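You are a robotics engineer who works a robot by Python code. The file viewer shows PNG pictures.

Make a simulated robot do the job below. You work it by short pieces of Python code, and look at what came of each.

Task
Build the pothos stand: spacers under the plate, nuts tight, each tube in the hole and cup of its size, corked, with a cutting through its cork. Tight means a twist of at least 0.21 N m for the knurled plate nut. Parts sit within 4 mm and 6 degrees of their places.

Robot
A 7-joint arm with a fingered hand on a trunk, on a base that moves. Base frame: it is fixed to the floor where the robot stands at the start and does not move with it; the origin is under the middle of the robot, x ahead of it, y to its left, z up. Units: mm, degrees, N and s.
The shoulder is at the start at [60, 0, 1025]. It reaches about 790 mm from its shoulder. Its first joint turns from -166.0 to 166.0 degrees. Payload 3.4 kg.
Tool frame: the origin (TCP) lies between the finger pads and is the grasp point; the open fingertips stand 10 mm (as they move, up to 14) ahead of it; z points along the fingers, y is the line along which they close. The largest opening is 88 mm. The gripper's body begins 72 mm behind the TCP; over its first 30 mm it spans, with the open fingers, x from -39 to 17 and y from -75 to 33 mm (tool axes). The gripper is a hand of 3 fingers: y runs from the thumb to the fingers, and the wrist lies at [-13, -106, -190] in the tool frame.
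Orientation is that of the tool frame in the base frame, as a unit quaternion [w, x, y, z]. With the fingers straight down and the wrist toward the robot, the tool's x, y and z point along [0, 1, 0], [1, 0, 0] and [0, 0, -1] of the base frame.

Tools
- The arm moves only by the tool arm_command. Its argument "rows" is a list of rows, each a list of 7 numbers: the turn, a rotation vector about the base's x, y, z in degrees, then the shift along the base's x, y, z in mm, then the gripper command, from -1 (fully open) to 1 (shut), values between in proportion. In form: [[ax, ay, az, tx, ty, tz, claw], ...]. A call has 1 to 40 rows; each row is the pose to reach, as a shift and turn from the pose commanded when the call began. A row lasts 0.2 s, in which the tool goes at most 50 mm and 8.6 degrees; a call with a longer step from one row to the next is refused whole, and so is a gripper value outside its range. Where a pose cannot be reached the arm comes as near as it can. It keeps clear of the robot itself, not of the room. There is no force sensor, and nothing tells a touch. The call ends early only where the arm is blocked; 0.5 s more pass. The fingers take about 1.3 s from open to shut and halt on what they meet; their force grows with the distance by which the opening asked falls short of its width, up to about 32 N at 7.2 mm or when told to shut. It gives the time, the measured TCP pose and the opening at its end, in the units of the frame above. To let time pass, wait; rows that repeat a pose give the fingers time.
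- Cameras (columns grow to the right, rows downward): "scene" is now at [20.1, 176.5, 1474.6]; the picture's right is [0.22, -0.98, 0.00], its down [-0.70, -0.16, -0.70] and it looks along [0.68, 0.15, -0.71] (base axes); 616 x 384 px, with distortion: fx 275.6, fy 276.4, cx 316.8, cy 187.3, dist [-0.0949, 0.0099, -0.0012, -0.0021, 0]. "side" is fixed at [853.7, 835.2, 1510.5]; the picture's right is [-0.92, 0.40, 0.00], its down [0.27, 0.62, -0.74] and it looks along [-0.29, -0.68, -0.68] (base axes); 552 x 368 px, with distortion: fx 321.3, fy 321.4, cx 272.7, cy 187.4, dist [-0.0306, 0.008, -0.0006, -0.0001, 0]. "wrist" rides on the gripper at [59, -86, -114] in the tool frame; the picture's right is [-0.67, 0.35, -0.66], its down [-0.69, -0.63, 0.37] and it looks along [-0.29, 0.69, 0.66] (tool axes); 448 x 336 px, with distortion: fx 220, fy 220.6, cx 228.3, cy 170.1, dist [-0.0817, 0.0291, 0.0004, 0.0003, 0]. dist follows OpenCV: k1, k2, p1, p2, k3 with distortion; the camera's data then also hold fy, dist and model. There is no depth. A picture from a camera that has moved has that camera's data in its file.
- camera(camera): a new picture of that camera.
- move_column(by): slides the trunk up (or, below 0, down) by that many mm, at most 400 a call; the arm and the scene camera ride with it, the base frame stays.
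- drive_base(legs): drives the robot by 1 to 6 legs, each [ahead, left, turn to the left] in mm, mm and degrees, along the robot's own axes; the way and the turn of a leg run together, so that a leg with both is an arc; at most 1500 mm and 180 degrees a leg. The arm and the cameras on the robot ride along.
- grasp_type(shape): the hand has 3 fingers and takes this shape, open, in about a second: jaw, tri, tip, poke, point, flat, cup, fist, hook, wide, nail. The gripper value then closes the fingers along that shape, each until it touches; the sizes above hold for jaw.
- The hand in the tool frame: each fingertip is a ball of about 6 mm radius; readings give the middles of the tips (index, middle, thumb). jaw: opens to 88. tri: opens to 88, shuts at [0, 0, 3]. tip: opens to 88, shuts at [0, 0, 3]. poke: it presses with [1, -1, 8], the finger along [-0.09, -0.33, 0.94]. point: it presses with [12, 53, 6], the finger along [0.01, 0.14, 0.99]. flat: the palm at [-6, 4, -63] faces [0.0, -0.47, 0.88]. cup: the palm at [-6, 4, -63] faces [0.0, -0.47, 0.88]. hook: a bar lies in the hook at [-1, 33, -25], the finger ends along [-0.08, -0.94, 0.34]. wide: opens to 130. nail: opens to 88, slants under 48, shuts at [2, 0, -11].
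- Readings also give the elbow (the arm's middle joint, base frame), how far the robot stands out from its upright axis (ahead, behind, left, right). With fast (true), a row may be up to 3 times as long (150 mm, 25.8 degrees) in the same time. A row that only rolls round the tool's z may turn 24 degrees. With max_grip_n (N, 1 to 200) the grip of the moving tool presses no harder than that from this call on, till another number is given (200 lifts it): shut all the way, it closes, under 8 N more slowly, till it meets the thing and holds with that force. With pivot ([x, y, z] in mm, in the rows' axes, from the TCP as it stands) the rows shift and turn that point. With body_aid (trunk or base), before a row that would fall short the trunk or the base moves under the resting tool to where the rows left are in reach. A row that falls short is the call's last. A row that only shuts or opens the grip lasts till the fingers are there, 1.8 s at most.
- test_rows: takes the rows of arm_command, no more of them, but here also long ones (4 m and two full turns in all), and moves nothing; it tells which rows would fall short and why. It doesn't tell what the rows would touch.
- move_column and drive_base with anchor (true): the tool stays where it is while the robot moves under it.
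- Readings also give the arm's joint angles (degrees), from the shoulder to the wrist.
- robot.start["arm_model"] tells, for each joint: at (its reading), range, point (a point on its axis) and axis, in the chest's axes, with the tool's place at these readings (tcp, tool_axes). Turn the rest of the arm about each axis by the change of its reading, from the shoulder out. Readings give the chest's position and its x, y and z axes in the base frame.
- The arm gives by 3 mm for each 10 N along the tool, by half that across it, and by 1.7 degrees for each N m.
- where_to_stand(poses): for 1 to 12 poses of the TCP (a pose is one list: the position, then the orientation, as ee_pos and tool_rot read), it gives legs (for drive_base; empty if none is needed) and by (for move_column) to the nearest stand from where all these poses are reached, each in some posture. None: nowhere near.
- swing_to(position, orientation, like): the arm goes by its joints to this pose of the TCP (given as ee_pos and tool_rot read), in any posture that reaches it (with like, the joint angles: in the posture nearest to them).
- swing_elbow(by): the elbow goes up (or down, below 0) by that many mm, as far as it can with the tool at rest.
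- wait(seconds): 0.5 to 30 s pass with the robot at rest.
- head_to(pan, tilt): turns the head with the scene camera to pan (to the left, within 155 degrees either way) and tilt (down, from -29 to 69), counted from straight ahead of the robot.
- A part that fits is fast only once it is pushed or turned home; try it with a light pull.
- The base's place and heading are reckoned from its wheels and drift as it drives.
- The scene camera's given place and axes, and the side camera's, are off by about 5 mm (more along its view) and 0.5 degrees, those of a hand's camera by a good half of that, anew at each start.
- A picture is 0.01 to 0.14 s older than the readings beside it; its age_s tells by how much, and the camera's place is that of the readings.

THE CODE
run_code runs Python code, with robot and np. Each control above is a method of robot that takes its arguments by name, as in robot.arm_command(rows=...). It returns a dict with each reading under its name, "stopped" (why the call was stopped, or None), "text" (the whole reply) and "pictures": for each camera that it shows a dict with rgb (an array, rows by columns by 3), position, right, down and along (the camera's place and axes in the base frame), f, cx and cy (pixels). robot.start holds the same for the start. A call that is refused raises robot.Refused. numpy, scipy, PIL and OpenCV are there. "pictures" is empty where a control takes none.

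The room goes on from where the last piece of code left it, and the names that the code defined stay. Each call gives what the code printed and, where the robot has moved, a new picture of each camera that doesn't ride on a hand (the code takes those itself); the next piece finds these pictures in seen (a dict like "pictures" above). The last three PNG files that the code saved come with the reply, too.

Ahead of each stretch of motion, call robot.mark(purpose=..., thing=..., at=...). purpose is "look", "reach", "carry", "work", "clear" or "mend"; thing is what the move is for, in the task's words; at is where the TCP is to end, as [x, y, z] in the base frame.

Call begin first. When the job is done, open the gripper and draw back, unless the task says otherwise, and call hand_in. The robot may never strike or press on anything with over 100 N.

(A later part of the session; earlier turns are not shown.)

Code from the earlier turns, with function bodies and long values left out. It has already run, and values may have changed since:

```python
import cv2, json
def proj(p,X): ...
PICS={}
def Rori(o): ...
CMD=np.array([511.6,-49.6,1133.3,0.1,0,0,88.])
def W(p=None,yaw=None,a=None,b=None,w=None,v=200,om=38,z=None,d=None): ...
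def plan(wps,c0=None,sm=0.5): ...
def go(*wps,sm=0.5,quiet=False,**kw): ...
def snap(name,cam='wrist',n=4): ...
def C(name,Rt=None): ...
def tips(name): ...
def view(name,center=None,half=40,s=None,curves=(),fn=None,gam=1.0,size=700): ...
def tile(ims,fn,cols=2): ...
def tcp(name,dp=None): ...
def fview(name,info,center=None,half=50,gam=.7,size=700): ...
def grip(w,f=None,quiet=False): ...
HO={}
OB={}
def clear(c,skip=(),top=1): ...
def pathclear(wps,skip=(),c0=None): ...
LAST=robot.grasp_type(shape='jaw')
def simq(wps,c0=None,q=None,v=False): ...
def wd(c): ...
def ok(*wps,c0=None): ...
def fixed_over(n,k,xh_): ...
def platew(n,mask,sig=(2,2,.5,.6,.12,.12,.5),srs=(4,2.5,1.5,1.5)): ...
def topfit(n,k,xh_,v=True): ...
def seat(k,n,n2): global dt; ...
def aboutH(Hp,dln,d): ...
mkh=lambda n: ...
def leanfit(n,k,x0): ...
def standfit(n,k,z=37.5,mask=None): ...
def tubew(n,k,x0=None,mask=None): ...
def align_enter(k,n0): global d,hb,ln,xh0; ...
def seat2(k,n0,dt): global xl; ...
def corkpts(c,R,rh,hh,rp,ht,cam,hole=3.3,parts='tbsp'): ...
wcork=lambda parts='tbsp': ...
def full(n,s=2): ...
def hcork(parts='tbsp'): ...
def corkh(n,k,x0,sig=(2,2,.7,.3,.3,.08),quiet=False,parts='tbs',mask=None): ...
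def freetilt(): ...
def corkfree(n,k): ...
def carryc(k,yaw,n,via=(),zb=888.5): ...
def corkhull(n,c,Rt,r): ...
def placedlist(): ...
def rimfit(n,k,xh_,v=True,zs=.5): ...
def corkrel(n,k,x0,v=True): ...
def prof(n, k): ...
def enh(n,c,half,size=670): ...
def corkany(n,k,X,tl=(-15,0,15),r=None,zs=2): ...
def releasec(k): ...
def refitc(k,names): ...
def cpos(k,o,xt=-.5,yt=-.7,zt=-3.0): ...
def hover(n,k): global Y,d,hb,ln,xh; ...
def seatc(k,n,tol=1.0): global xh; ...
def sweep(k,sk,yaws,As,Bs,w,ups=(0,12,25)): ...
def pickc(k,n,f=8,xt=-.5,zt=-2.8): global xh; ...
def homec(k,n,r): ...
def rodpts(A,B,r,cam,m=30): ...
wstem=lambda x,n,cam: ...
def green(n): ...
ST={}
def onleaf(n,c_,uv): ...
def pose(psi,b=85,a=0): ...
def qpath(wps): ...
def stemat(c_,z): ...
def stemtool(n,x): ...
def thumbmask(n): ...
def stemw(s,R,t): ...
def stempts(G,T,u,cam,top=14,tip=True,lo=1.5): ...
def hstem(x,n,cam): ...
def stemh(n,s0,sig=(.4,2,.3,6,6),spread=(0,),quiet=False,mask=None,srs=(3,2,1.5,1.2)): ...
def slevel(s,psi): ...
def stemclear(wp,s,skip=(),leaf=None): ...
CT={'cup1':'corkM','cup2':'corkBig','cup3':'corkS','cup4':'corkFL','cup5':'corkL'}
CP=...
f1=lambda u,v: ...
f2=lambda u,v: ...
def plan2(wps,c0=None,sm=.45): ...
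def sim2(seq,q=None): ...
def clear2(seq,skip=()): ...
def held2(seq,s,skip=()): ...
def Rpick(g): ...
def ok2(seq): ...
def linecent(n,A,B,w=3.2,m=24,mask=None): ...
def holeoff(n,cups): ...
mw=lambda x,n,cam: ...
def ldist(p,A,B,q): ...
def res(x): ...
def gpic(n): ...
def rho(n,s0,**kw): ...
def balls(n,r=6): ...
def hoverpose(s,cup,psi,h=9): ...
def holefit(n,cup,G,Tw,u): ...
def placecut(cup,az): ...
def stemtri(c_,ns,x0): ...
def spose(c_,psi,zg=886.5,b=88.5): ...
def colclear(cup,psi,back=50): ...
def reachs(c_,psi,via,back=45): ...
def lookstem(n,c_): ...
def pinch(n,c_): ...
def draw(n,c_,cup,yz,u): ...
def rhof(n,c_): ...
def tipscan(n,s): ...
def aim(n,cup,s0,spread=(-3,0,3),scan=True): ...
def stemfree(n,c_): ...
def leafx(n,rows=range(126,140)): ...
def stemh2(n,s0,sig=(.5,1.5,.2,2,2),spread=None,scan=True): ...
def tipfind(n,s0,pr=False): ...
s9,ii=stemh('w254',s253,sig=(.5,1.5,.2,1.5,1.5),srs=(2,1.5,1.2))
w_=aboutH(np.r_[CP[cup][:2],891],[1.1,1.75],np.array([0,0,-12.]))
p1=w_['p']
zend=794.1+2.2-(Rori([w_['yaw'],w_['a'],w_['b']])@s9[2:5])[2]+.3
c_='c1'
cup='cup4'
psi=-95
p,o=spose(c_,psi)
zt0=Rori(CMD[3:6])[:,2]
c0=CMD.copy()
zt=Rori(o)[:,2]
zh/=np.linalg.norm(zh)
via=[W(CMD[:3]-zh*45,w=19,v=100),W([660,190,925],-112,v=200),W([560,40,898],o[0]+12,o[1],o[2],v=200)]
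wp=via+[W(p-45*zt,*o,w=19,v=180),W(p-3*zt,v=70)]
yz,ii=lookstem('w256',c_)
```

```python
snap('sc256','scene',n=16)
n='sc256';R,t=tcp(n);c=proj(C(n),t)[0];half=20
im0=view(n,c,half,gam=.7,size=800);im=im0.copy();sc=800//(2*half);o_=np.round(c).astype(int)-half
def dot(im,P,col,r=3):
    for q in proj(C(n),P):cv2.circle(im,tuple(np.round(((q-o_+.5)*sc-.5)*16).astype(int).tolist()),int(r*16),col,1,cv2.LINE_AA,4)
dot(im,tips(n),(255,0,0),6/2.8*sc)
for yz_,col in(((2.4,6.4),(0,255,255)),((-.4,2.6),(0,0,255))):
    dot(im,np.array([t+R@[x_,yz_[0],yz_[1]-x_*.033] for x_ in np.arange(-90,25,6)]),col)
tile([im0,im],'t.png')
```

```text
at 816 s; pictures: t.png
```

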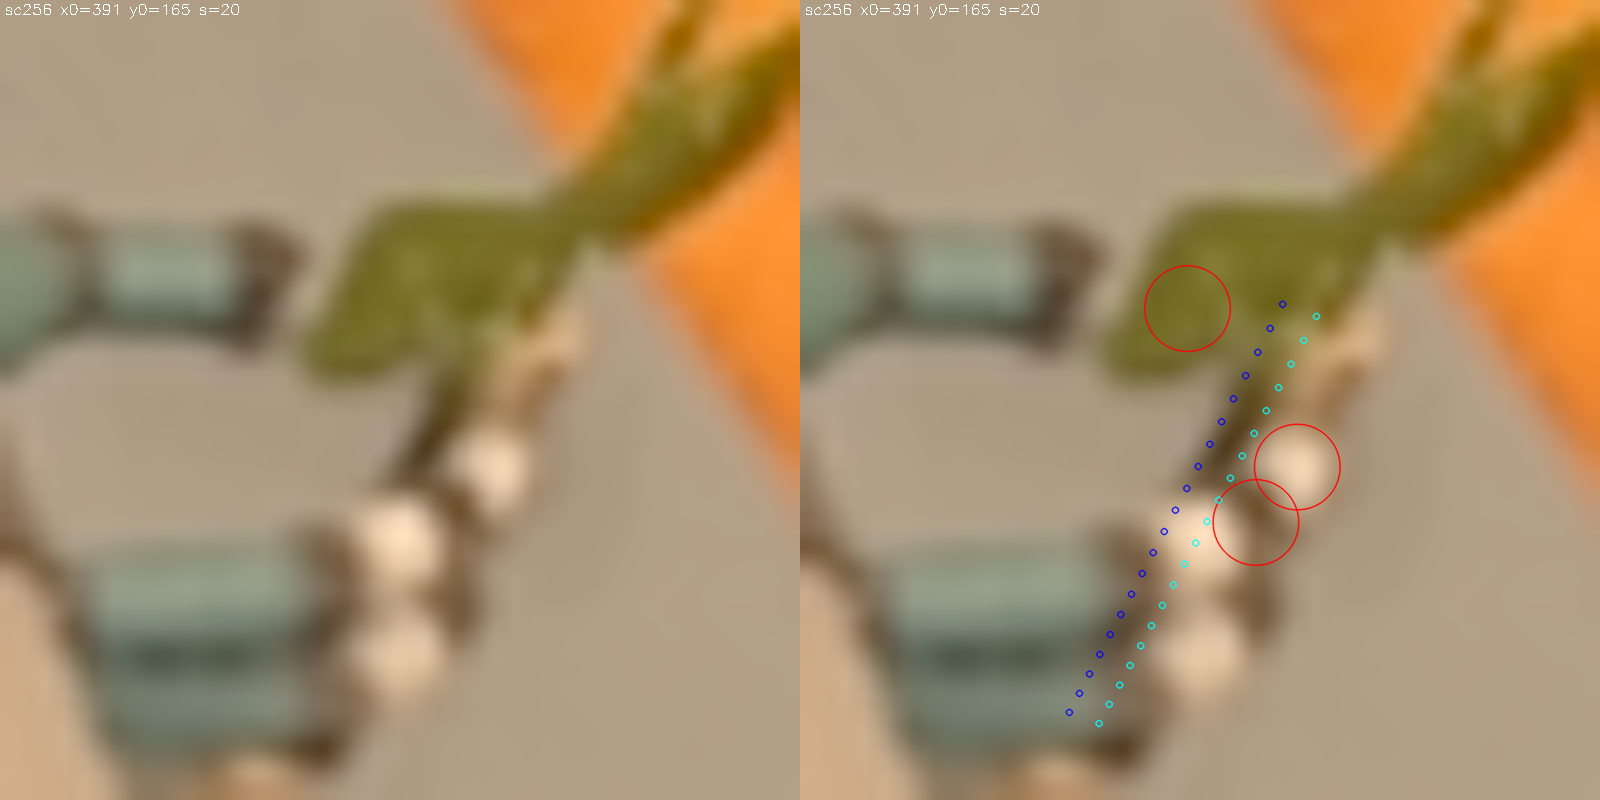

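```python
go(W(d=Rori(CMD[3:6])@[0,1.0,1.4],v=10),sm=.2)
r,u,ii=rhof('w257',c_)
if abs(r+1.9)<.9:
    grip(2.5,4)
    r,u,ii=rhof('w258',c_)
    ft=np.array(LAST['fingertips']);yc=(ft[2,1]+.64*ft[0,1]+.36*ft[1,1])/2;yc=.5*yc-.3;z=(.8*yc-r)/.6;print(yc,z)
    tile([fview('w258',ii,[235,225],75,size=750)],'t.png',cols=1)
```

```text
pos [529.5 -72.7 886.4] err [ 0.26 -0.74 -1.83] ori [-184.76    0.35   88.78] w 18.7 q [3.3, 66.9, -4.1, 95.9, 126.5, -95.9, 73.4] stop None
w257 holder [530.5 -80.  789. ] stem [530.6 -79.   -1.5   1.1   2.6] score 25/26 in tool [0.  0.6 5.6] dir [ 0.5 -1.8] rho -2.9
rho -2.9 [[5.4, 14.6, 3.9], [-8.7, 14.6, 2.5], [0.6, -15.4, 1.8]]
at 817 s; pictures: scene, side
```

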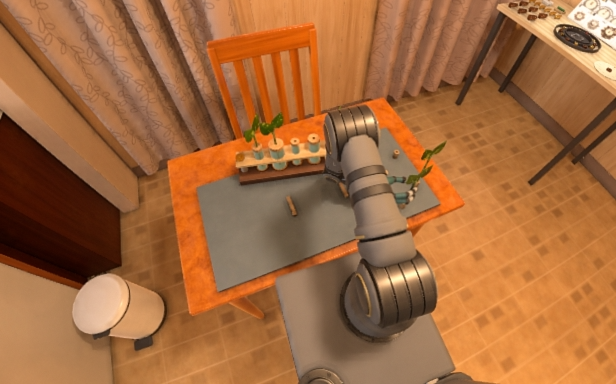

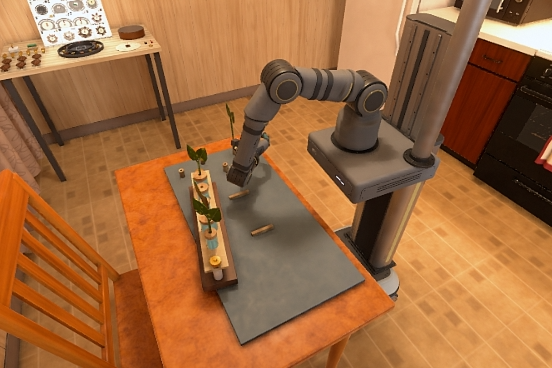

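```python
snap('sc257','scene',n=16)
def ovl(n,hyp,half=20,lean=.033):
    R,t=tcp(n);c=proj(C(n),t)[0];im=view(n,c,half,gam=.7,size=800);sc=800//(2*half);o_=np.round(c).astype(int)-half
    def dot(P,col,r=3):
        for q in proj(C(n),P):cv2.circle(im,tuple(np.round(((q-o_+.5)*sc-.5)*16).astype(int).tolist()),int(r*16),col,1,cv2.LINE_AA,4)
    dot(tips(n),(255,0,0),6/2.8*sc)
    for yz_,col in zip(hyp,((0,255,255),(0,0,255))):dot(np.array([t+R@[x_,yz_[0],yz_[1]-x_*lean] for x_ in np.arange(-90,25,6)]),col)
    return im
tile([ovl('sc256',((2.4,6.4),(-.4,2.6))),ovl('sc257',((.6,5.6),(-2.2,1.8)))],'t.png')
```

```text
at 817 s; pictures: t.png
```

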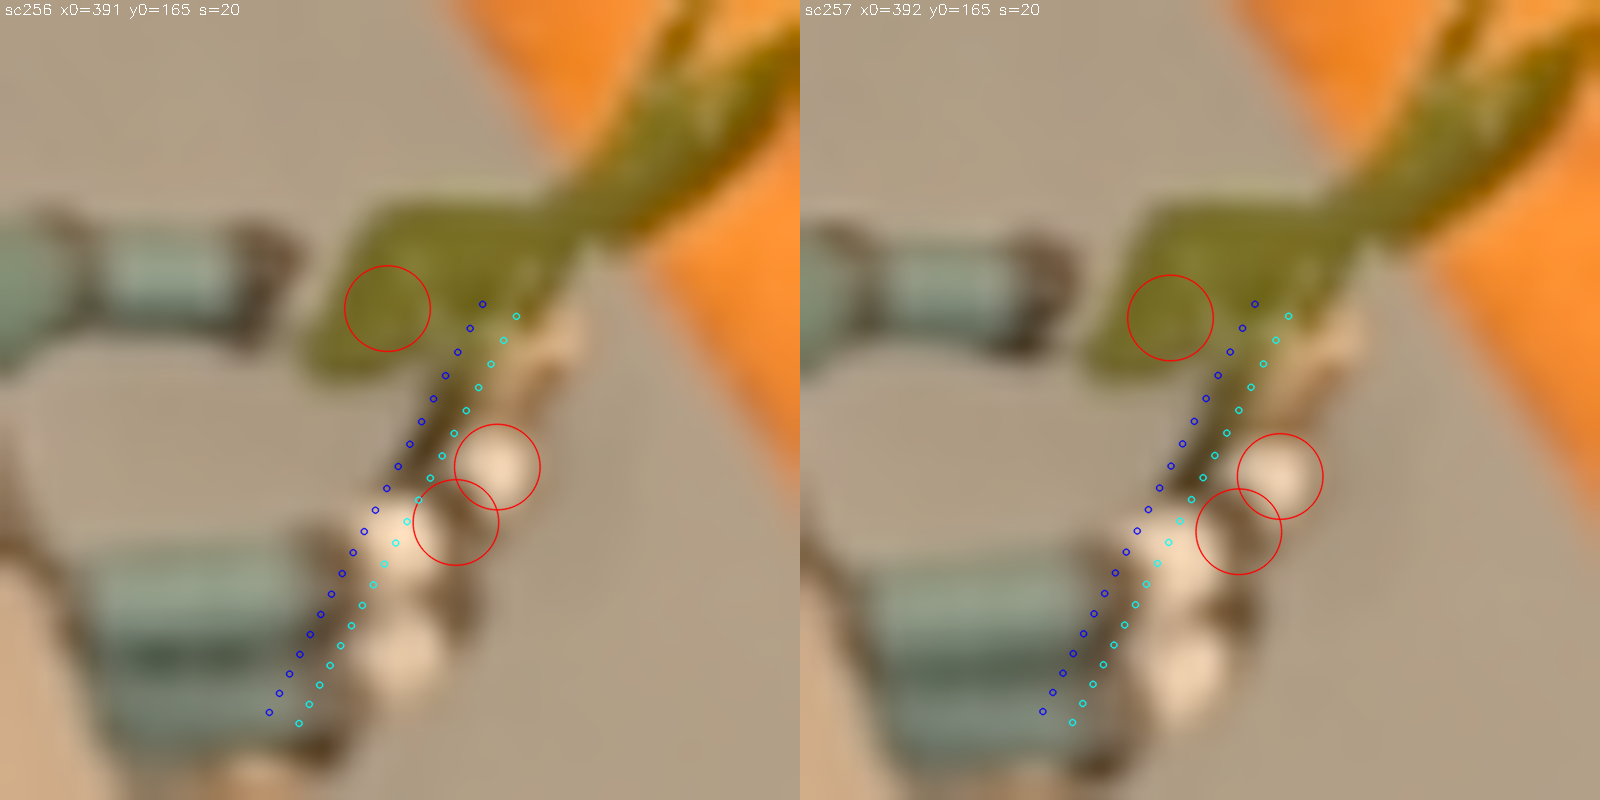

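```python
go(W(d=Rori(CMD[3:6])@[0,-.2,1.2],v=10),sm=.2)
r,u,ii=rhof('w258',c_)
if abs(r+1.9)<.8:
    grip(2.5,4)
    r,u,ii=rhof('w259',c_)
    ft=np.array(LAST['fingertips']);yc=(ft[2,1]+.64*ft[0,1]+.36*ft[1,1])/2;yc=.5*yc-.3;z=(.8*yc-r)/.6;print(yc,z)
    tile([fview('w259',ii,[235,225],75,size=750)],'t.png',cols=1)
```

```text
pos [529.6 -74.  885.3] err [ 0.27 -0.83 -2.9 ] ori [-184.76    0.35   88.78] w 18.7 q [3.5, 67.1, -4.3, 95.7, 126.3, -95.8, 73.2] stop None
w258 holder [530.6 -78.8 788.6] stem [530.4 -78.2  -1.5   0.9   2.6] score 27/28 in tool [0.  0.7 2.9] dir [ 0.5 -1.8] rho -1.2
rho -1.2 [[5.4, 14.6, 3.9], [-8.7, 14.6, 2.5], [0.6, -15.4, 1.8]]
grip 4.9 [[5.4, 5.7, 2.9], [-9.3, 6.7, 2.4], [-0.6, -8.9, 2.1]]
w259 holder [529.7 -79.8 788.9] stem [530.1 -78.8  -0.1  -0.2   2.6] score 22/23 in tool [ 0.  -0.5  4.6] dir [-0.3 -1.2] rho -3.2
rho -3.2 [[5.4, 5.7, 2.9], [-9.3, 6.7, 2.4], [-0.6, -8.9, 2.1]]
-1.0100000000000002 3.941687402143997
at 819 s; pictures: scene, side, t.png
```

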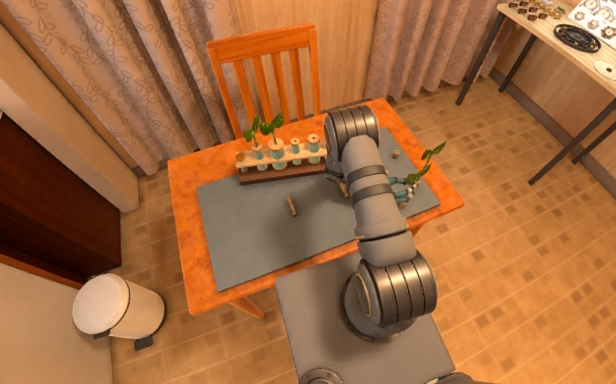

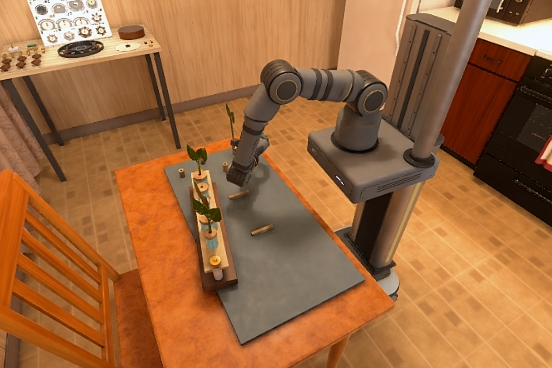

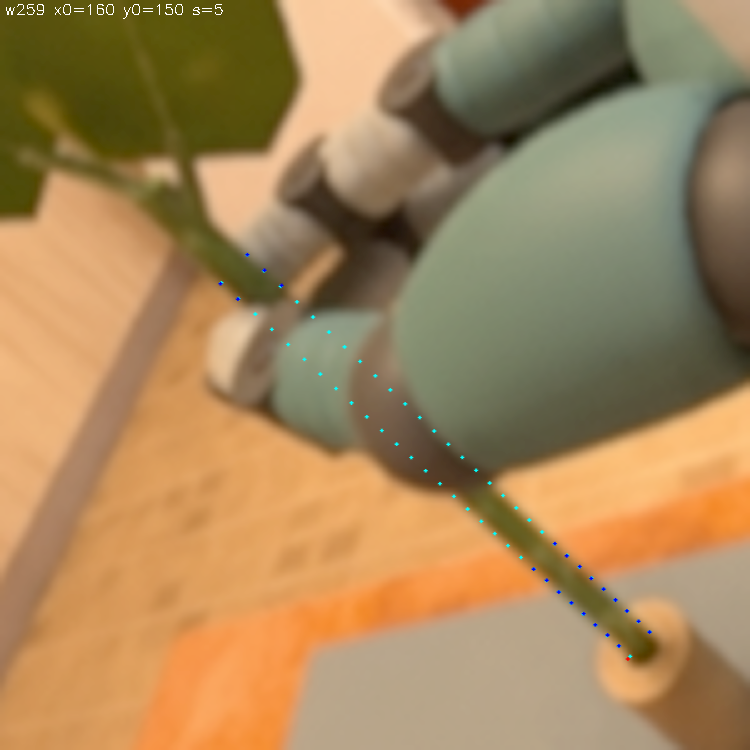

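```python
def draw(n,c_,cup,yz,u):
    tx=-(LAST['ee_pos'][2]*.5+(CMD[2]-2)*.5-762.0);robot.mark(purpose='carry',thing='cutting',at=[float(CP[cup][0]),float(CP[cup][1]),919.])
    uw=Rori(CMD[3:6])@u;go(W(d=uw/uw[2]*40,v=50),sm=.3);print(LAST['fingertips']);snap(n,n=2)
    for q in 'sl':OB.pop(c_+q,None)
    s0=np.r_[yz,tx,yz+u[1:]/u[0]*tx];return stemh2(n,s0)
s,ii=draw('w260',c_,cup,np.array([-1.2,3.7]),u)
R,t=tcp('w260');G,Tw,uw=stemw(s,R,t)
tile([fview('w260',ii,Tw,30),fview('w260',ii,G,45)],'t.png')
placecut('cup2',100)
psi=-37
ph,oh=hoverpose(s,cup,psi,h=9);print(ph,oh)
wp=[W([545,-60,965],v=120),W([620,40,1032],oh[0]-22,v=160),W(ph+[-45,22,8],*oh,v=150),W(ph,v=70)]
print(pathclear(wp),stemclear(wp,s),stemclear(wp,s,skip=[CT[cup]+'in','c1h']),simq(wp),ok(*wp))
for ps in(-41,-39,-37,-35):print(ps,colclear('cup4',ps))
```

```text
pos [529.9 -74.  927.3] err [ 0.58 -0.58 -0.9 ] ori [-184.76    0.35   88.78] w 4.0 q [3.0, 58.7, -4.7, 101.6, 125.8, -97.0, 71.1] stop None
[[5.4, 5.1, 4.1], [-9.3, 6.7, 2.4], [-0.6, -8.9, 2.1]]
w260 scan [ 6.4 12.5] stem [  -1.3    3.8 -123.7    6.7   12.5] rho -3.3
[ 764.41  145.37 1028.65] [-127.      3.7    85.97]
((25.0, 'cup5l', 4), array([ 764.,  145., 1029., -127.,    4.,   86.,    2.])) (7.1, 'corkFLin', array([ 764.,  145., 1029.])) (17.6, 'tubeFLin', array([ 764.,  145., 1029.])) (array([-20.,  46.,   7.,  93.,  97., -95.,  51.]), 18, np.float64(0.0)) True
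-41 ((10.5, 'cup5l', 1), 493)
-39 ((9.8, 'cup5l', 4), 486)
-37 ((8.8, 'cup5l', 4), 479)
-35 ((7.7, 'cup5l', 4), 472)
at 821 s; pictures: scene, side, t.png
```

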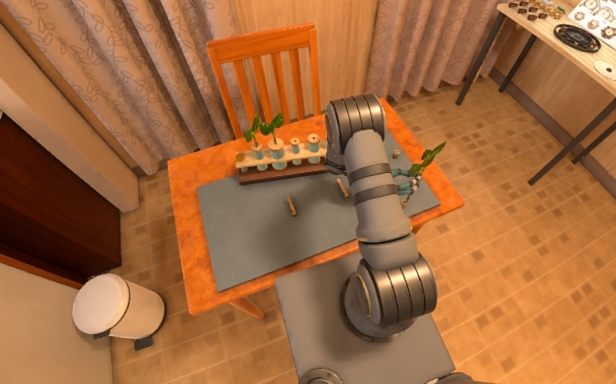

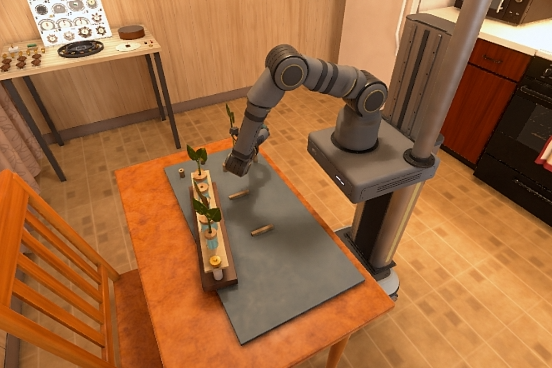

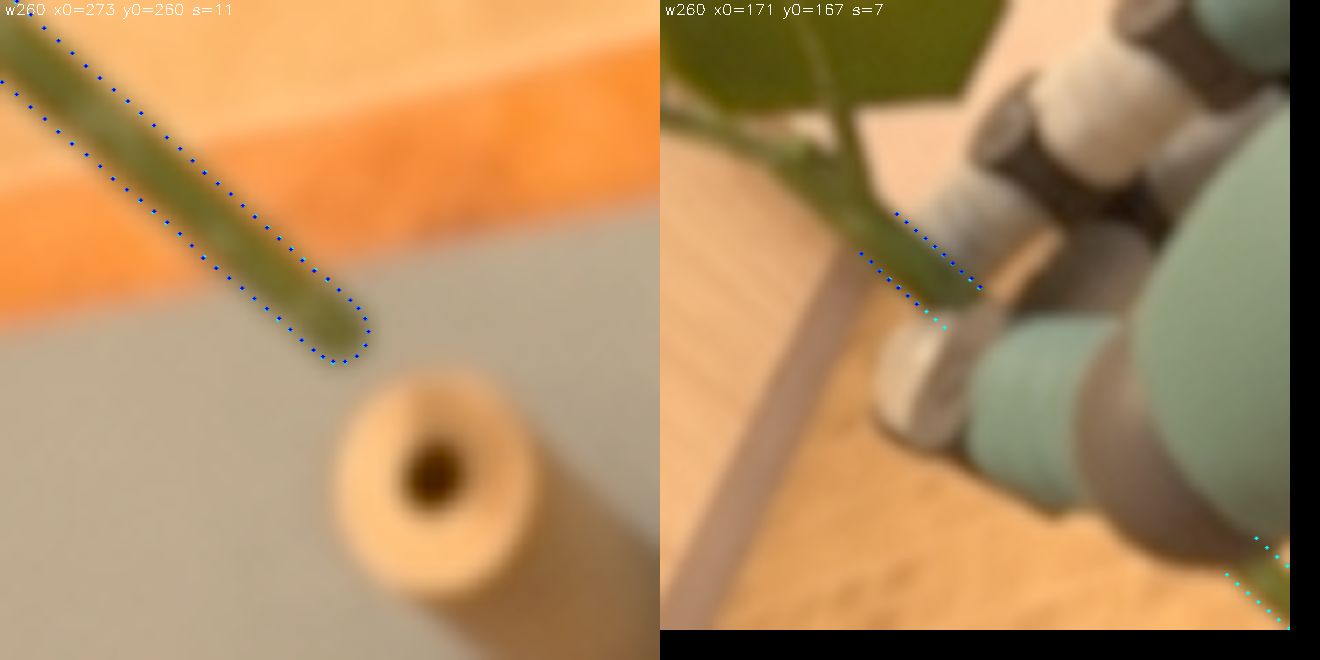

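```python
go(*wp,sm=.45);print(LAST['fingertips'])
snap('w261',n=2);s260=s.copy()
s,Hh,Tw,v,h,dd,u=aim('w261',cup,s260)
```

```text
pos [ 764.5  145.2 1027.6] err [ 0.09 -0.17 -1.05] ori [-127.03    3.66   85.87] w 3.5 q [-20.5, 47.0, 6.1, 92.5, 97.1, -94.5, 50.8] stop None
[[5.4, 5.1, 4.1], [-9.3, 6.7, 2.4], [-0.6, -8.9, 2.1]]
w261 scan [ 2.4 12.6] stem [  -1.3    3.9 -123.7    2.1   12.3] rho -3.4
w261 hole [773.4 133.2 893.9  18.3] tip [770.8 148.1 903. ] h 9.1 miss along ray [ 0.5  -8.95] ray [ 0.23 -0.66 -1.  ] lean [-1.  -1.8]
at 825 s; pictures: scene, side, t.png
```

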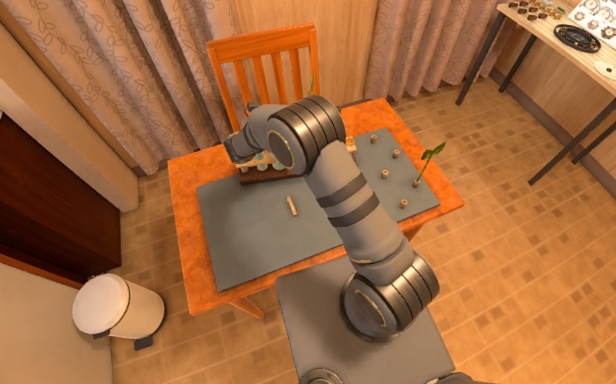

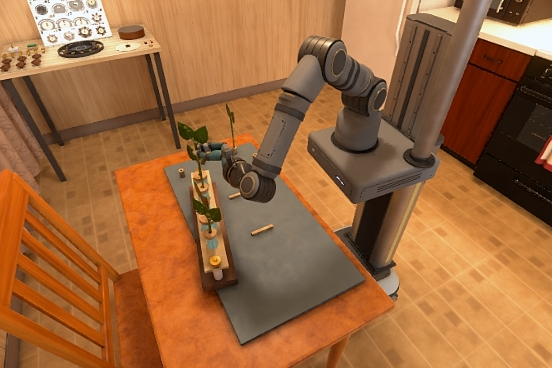

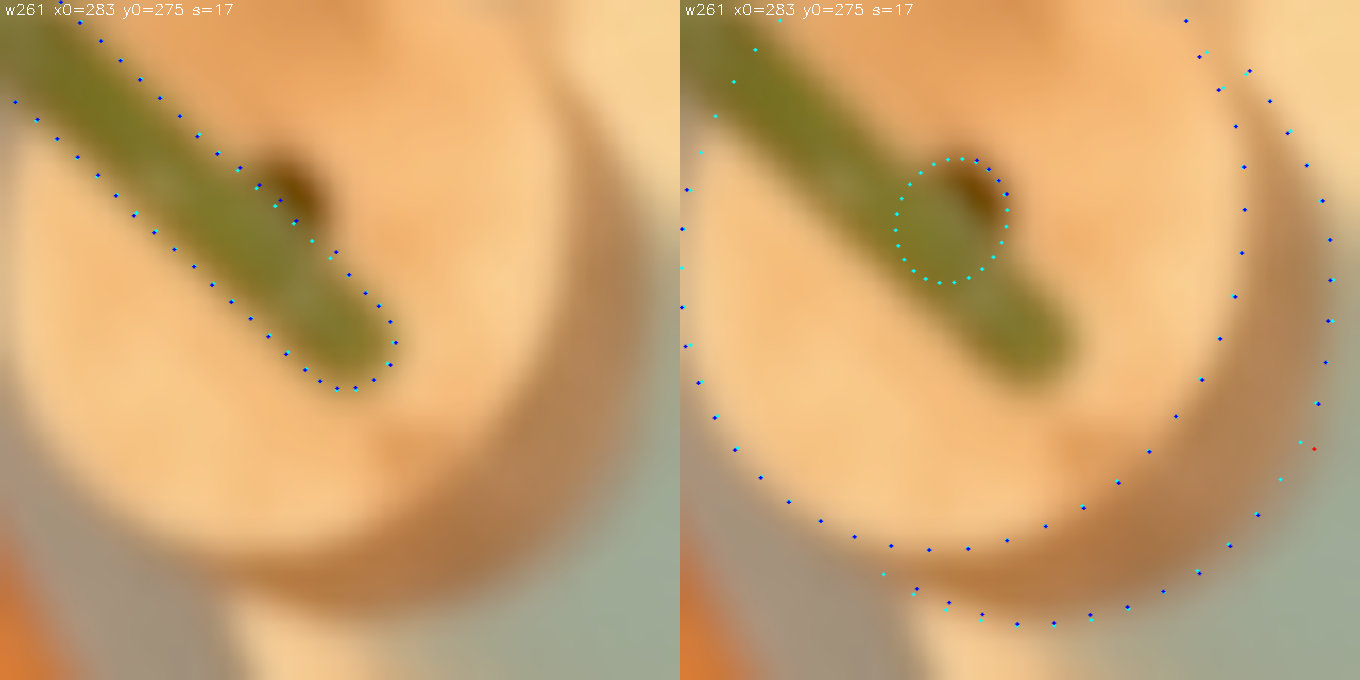

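```python
w_=aboutH(Tw,[0.6,2.4],np.r_[dd,0]+v*3.8);w_['v']=18;w_['om']=8
print(w_,pathclear([w_]),ok(w_))
go(w_,sm=.25);print(LAST['fingertips'])
snap('w262',n=1);s261=s.copy()
s,Hh,Tw,v,h,dd,u=aim('w262',cup,s261,scan=False)
```

```text
{'p': array([ 767.1 ,  139.18, 1024.91]), 'yaw': np.float64(-127.0), 'a': np.float64(1.4209819040981502), 'b': np.float64(86.93857944252414), 'w': None, 'v': 18, 'om': 8, 'z': None, 'd': None} ((18.1, 'cup5l', 4), array([ 767.,  139., 1025., -127.,    1.,   87.,    2.])) True
pos [ 768.6  139.8 1022. ] err [ 1.5   0.62 -2.91] ori [-126.9     1.38   87.23] w 3.5 q [-20.6, 48.8, 4.9, 91.8, 95.5, -95.2, 50.6] stop None
[[5.4, 5.1, 4.1], [-9.3, 6.7, 2.4], [-0.6, -8.9, 2.1]]
w262 scan [ 2.1 12.3] stem [  -1.4    3.9 -123.7    1.9   12.2] rho -3.4
w262 hole [773.8 134.4 893.8  18.2] tip [774.  136.8 898.5] h 4.7 miss along ray [-1.23  1.  ] ray [ 0.23 -0.73 -1.  ] lean [-0.7  0.8]
at 826 s; pictures: scene, side, t.png
```

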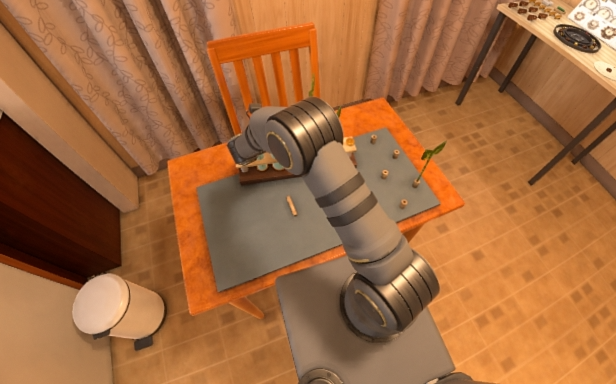

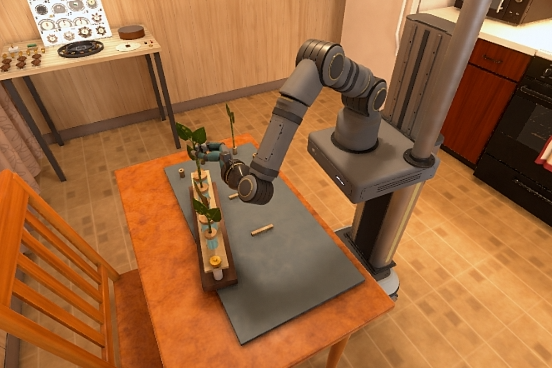

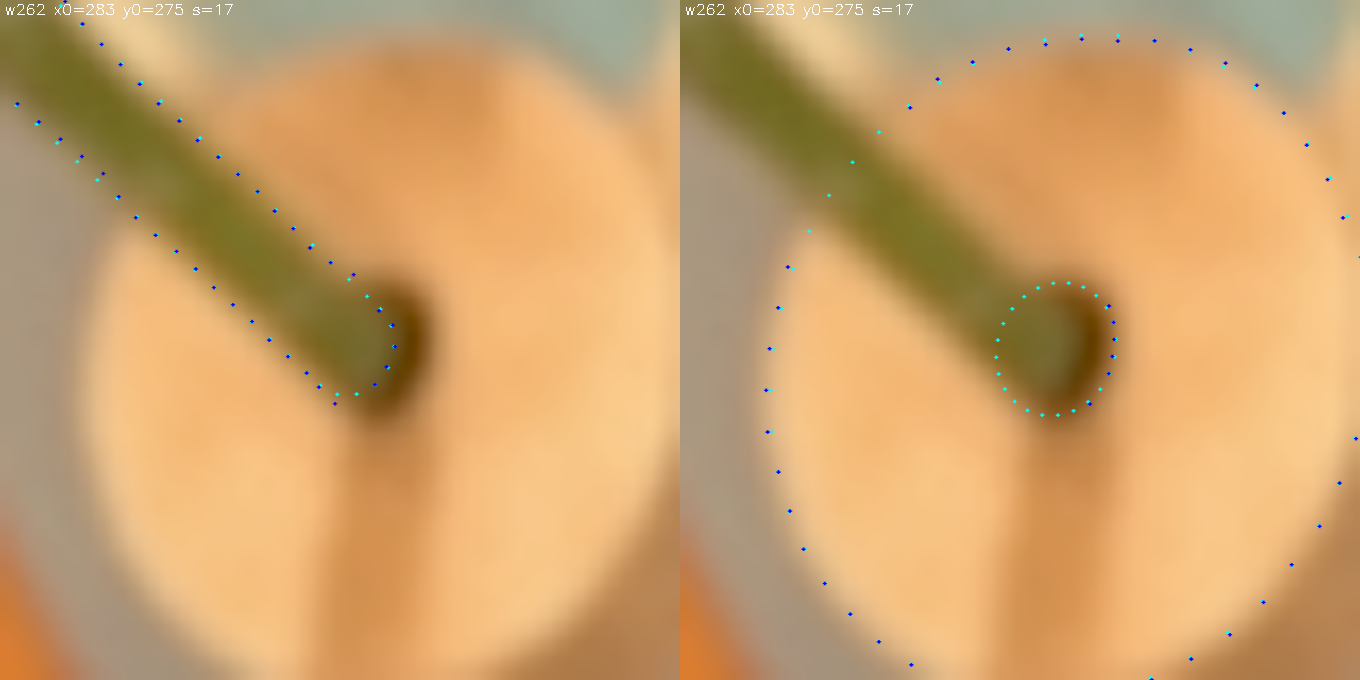

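```python
go(W(d=[-1.1,0.8,0],v=8),W(d=v*(h-0.5),v=10),W(d=[0,0,-4.5],v=10),sm=.2);print(LAST['fingertips'])
snap('w263',n=1);s262=s.copy()
s9,ii=stemh('w263',s262,sig=(.5,1.5,.2,1.5,1.5),srs=(2,1.5,1.2));G,Tw,u=stemw(s9,*tcp('w263'));x,ih=holefit('w263',cup,G,Tw,u);print(G,Tw,x[:3],np.degrees(u[:2]))
tile([view('w263',proj(C('w263'),x[:3])[0],20,size=700),fview('w263',ii,x[:3],20)],'t.png')
```

```text
pos [ 767.3  137.3 1014.5] err [ 0.34  0.36 -1.71] ori [-127.01    1.43   87.13] w 3.5 q [-20.5, 50.0, 4.7, 91.9, 95.4, -94.8, 51.8] stop None
[[5.4, 5.1, 4.1], [-9.3, 6.7, 2.4], [-0.6, -8.9, 2.1]]
w263 stem in tool [  -1.5    3.8 -123.7    2.    12.5] score 81/75
[ 770.94  136.49 1013.86] [772.77 134.58 889.82] [773.49 134.4  893.93] [-0.85  0.88]
at 828 s; pictures: scene, side, t.png
```

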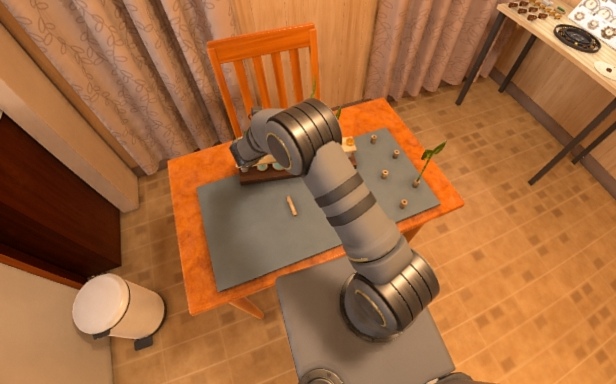

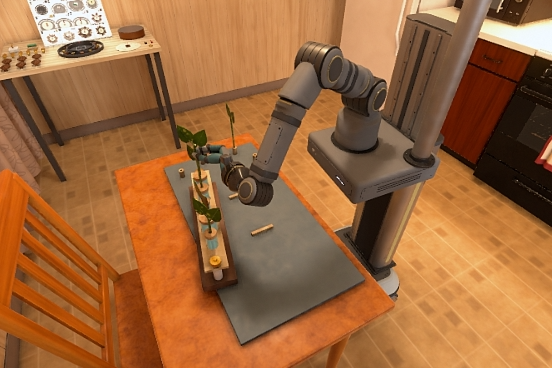

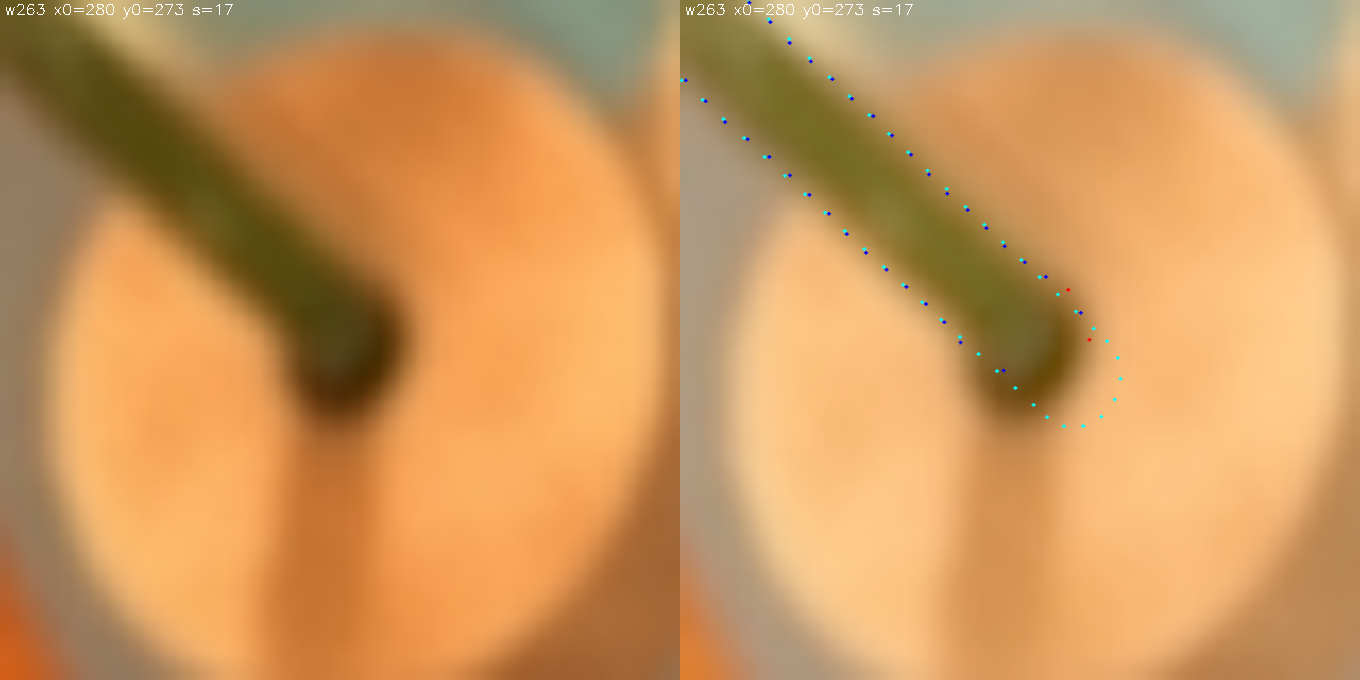

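```python
p0=CMD[:3].copy();zend=794.1+2.0-(Rori(CMD[3:6])@s9[2:5])[2]+.3;print(zend)
wp=[W(p0+[0.3,0,-15],v=30),W([p0[0]+.9,p0[1]+.3,zend+14],v=60),W([p0[0]+.9,p0[1]+.3,zend],v=25)]
print(pathclear(wp,skip=(CT[cup]+'in',)),pathclear(wp),ok(*wp))
if pathclear(wp)[0][0]>3:
    go(*wp,sm=.3);print(LAST['fingertips'])
    snap('w264',n=2)
    tile([cv2.resize(PICS['w264']['rgb'],None,fx=2.5,fy=2.5,interpolation=cv2.INTER_CUBIC)],'t.png',cols=1)
```

```text
920.6171303065182
((9.0, 'cup5l', 4), array([ 767.,  137., 1008., -127.,    1.,   87.,    2.])) ((9.0, 'cup5l', 4), array([ 767.,  137., 1008., -127.,    1.,   87.,    2.])) True
pos [768.4 138.  918.3] err [ 0.54  0.76 -2.32] ori [-126.9     1.38   87.23] w 4.3 q [-21.0, 66.5, 4.2, 82.7, 95.1, -93.9, 59.1] stop None
[[5.4, 5.1, 4.1], [-9.3, 5.8, 3.1], [-0.6, -8.9, 2.1]]
at 831 s; pictures: scene, side, t.png
```

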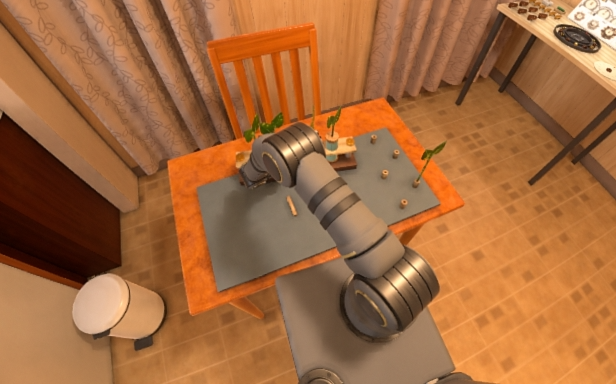

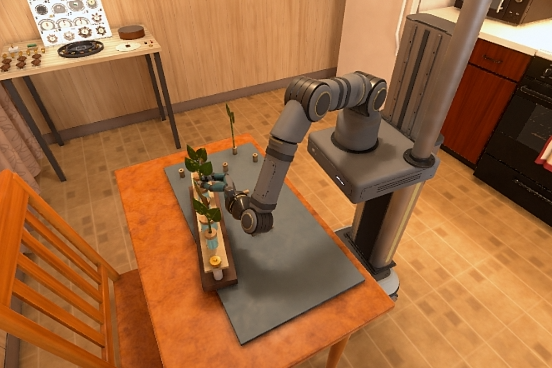

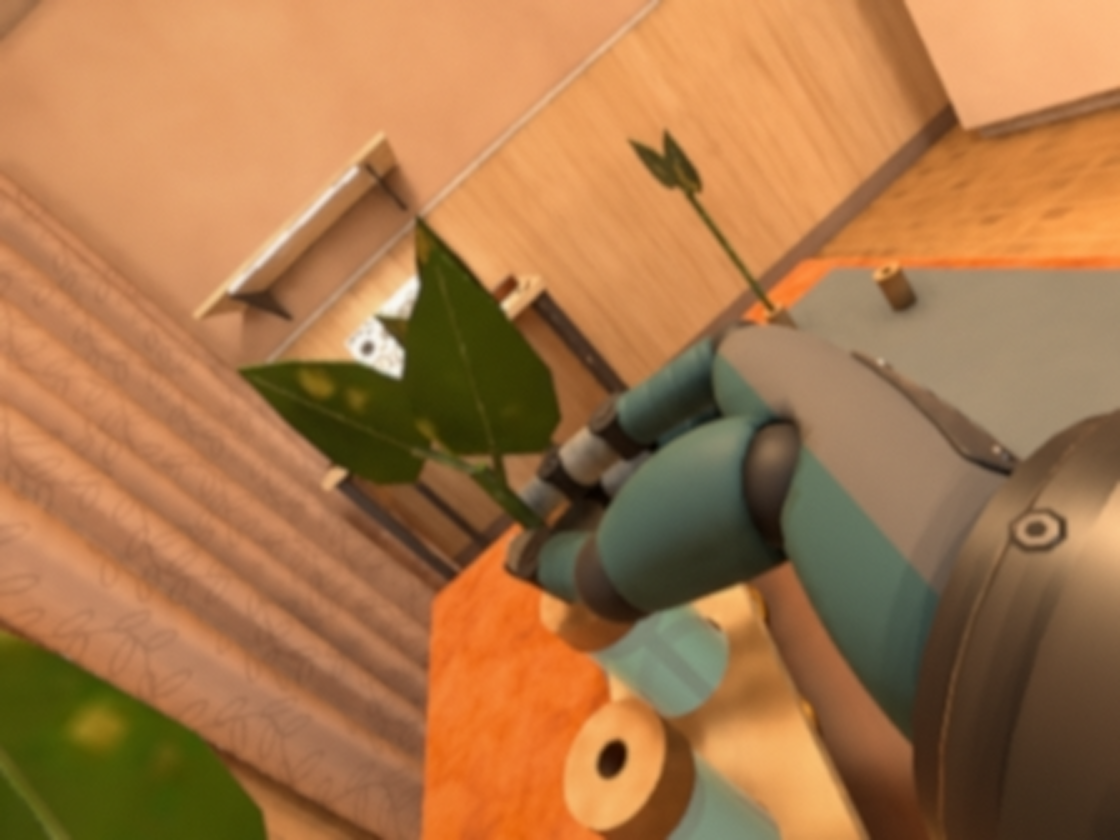

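```python
placecut('cup4',155)
c_='c2';cup='cup3';psi=-80
p,o=spose(c_,psi);print(p,o,ST[c_],HO[c_])
zt0=Rori(CMD[3:6])[:,2];c0=CMD.copy();c0[6]=18;zh=np.r_[zt0[:2],0];zh/=np.linalg.norm(zh)
zt=Rori(o)[:,2]
via=[W(CMD[:3]-zh*55,w=19,v=110),W([660,140,920],-132,v=190),W([595,-10,895],o[0]+5,o[1],o[2],v=200)]
wp=via+[W(p-45*zt,*o,w=19,v=180),W(p-2*zt,v=70)]
print(pathclear(wp[:1],c0=c0),pathclear(wp[1:],skip=('c2s','c2l'),c0=plan(wp[:1],c0)[-1]),pathclear(wp,skip=[k for k in OB if k!='c2l'],c0=c0),pathclear(wp,skip=[k for k in OB if k!='cup4l'],c0=c0),simq(wp,v=False),ok(*wp))
for ps in(-95,-85,-80,-75,-65):
    p_,o_=spose(c_,ps);print(ps,clear(np.r_[p_,o_,19],('c2s','c2l')),clear(np.r_[p_,o_,19],[k for k in OB if k!='c2l']),round(wd(np.r_[p_,o_])))
for ps in(-40,-35,-30,-25,-20,-15):print(ps,colclear('cup3',ps))
```

```text
[ 587.98 -151.99  888.25] [-170.     -0.08   87.54] [ 587.5 -153.5    0.7   -2.7    2.6] [ 586.65 -154.07  788.32   -0.      0.      8.69   -0.     28.34]
((3.4, 'cup4s', 6), array([ 767.,  138.,  921., -127.,    1.,   87.,   18.])) ((14.2, 'cup4l', 2), array([ 722.,  169.,  921., -127.,    1.,   87.,   19.])) ((10.4, 'c2l', 2), array([ 587., -149.,  888., -170.,   -0.,   88.,   19.])) ((5.1, 'cup4l', 2), array([ 739.,  157.,  921., -127.,    1.,   87.,   19.])) (array([  8.,  68.,  -8.,  92., 108., -87.,  67.]), 28, np.float64(0.0)) True
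-95 (-12.3, 'nutB', 14) (10.3, 'c2l', 2) 500
-85 (14.0, 'plate', 14) (10.4, 'c2l', 2) 466
-80 (30.1, 'plate', 14) (10.3, 'c2l', 2) 449
-75 (47.4, 'plate', 14) (10.1, 'c2l', 2) 432
-65 (64.2, 'rest2', 14) (9.6, 'c2l', 2) 399
-40 ((3.4, 'cup2l', 7), 519)
-35 ((4.8, 'cup2l', 6), 502)
-30 ((5.8, 'cup2l', 6), 484)
-25 ((6.5, 'cup2l', 6), 466)
-20 ((5.5, 'cup4l', 3), 449)
-15 ((1.5, 'cup4l', 3), 432)
at 831 s; pictures: scene, side
```

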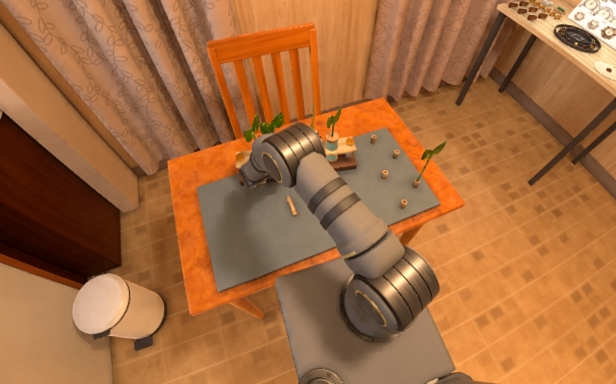

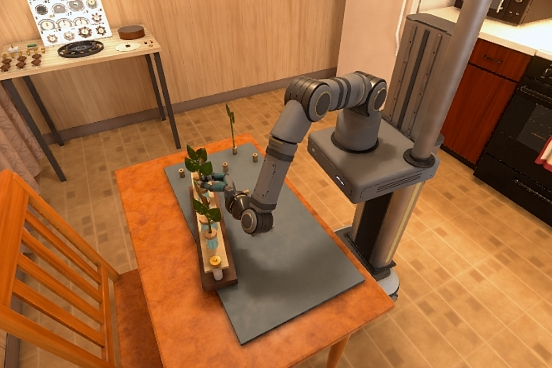

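```python
robot.mark(purpose='clear',thing='cutting',at=(CMD[:3]-zh*55).tolist())
grip(18)
robot.mark(purpose='reach',thing='cutting',at=p.tolist())
go(*wp,sm=.45)
yz,ii=lookstem('w265',c_)
snap('sd265','side',n=8);snap('sc265','scene',n=16)
x,g,u,_=stemfree('w265',c_)
tile([fview('w265',ii,[235,225],75,size=750),ovl('sc265',(g[1:],g[1:]-[2.8,3.8]))],'t.png')
tile([view('sc265',proj(C('sc265'),[780,190,920])[0],60,size=840),view('sd265',proj(C('sd265'),[780,190,920])[0],60,size=840)],'t2.png')
```

```text
grip 18.3 [[4.9, 15.1, 4.0], [-8.9, 14.9, 3.2], [-0.5, -15.6, 1.7]]
pos [ 587.7 -150.2  886.1] err [ 0.07 -0.18 -2.23] ori [-170.13    0.09   87.59] w 18.3 q [7.0, 68.3, -8.8, 91.6, 109.1, -86.5, 66.8] stop None
w265 holder [ 587.  -154.4  788.6] stem [ 587.7 -154.2    0.6   -2.4    2.6] score 26/26 in tool [0.  0.2 6.5] dir [-0.2 -1. ] rho -3.7
prior [0.  0.3 6. ] rho -3.7 estimate y,z [-1.4  4.3]
w265 holder [ 587.  -154.4  788.6] stem [ 587.7 -154.2    0.6   -2.4    2.6] score 26/26 in tool [0.  0.2 6.5] dir [-0.2 -1. ] rho -3.7
at 836 s; pictures: scene, side, t.png, t2.png
```

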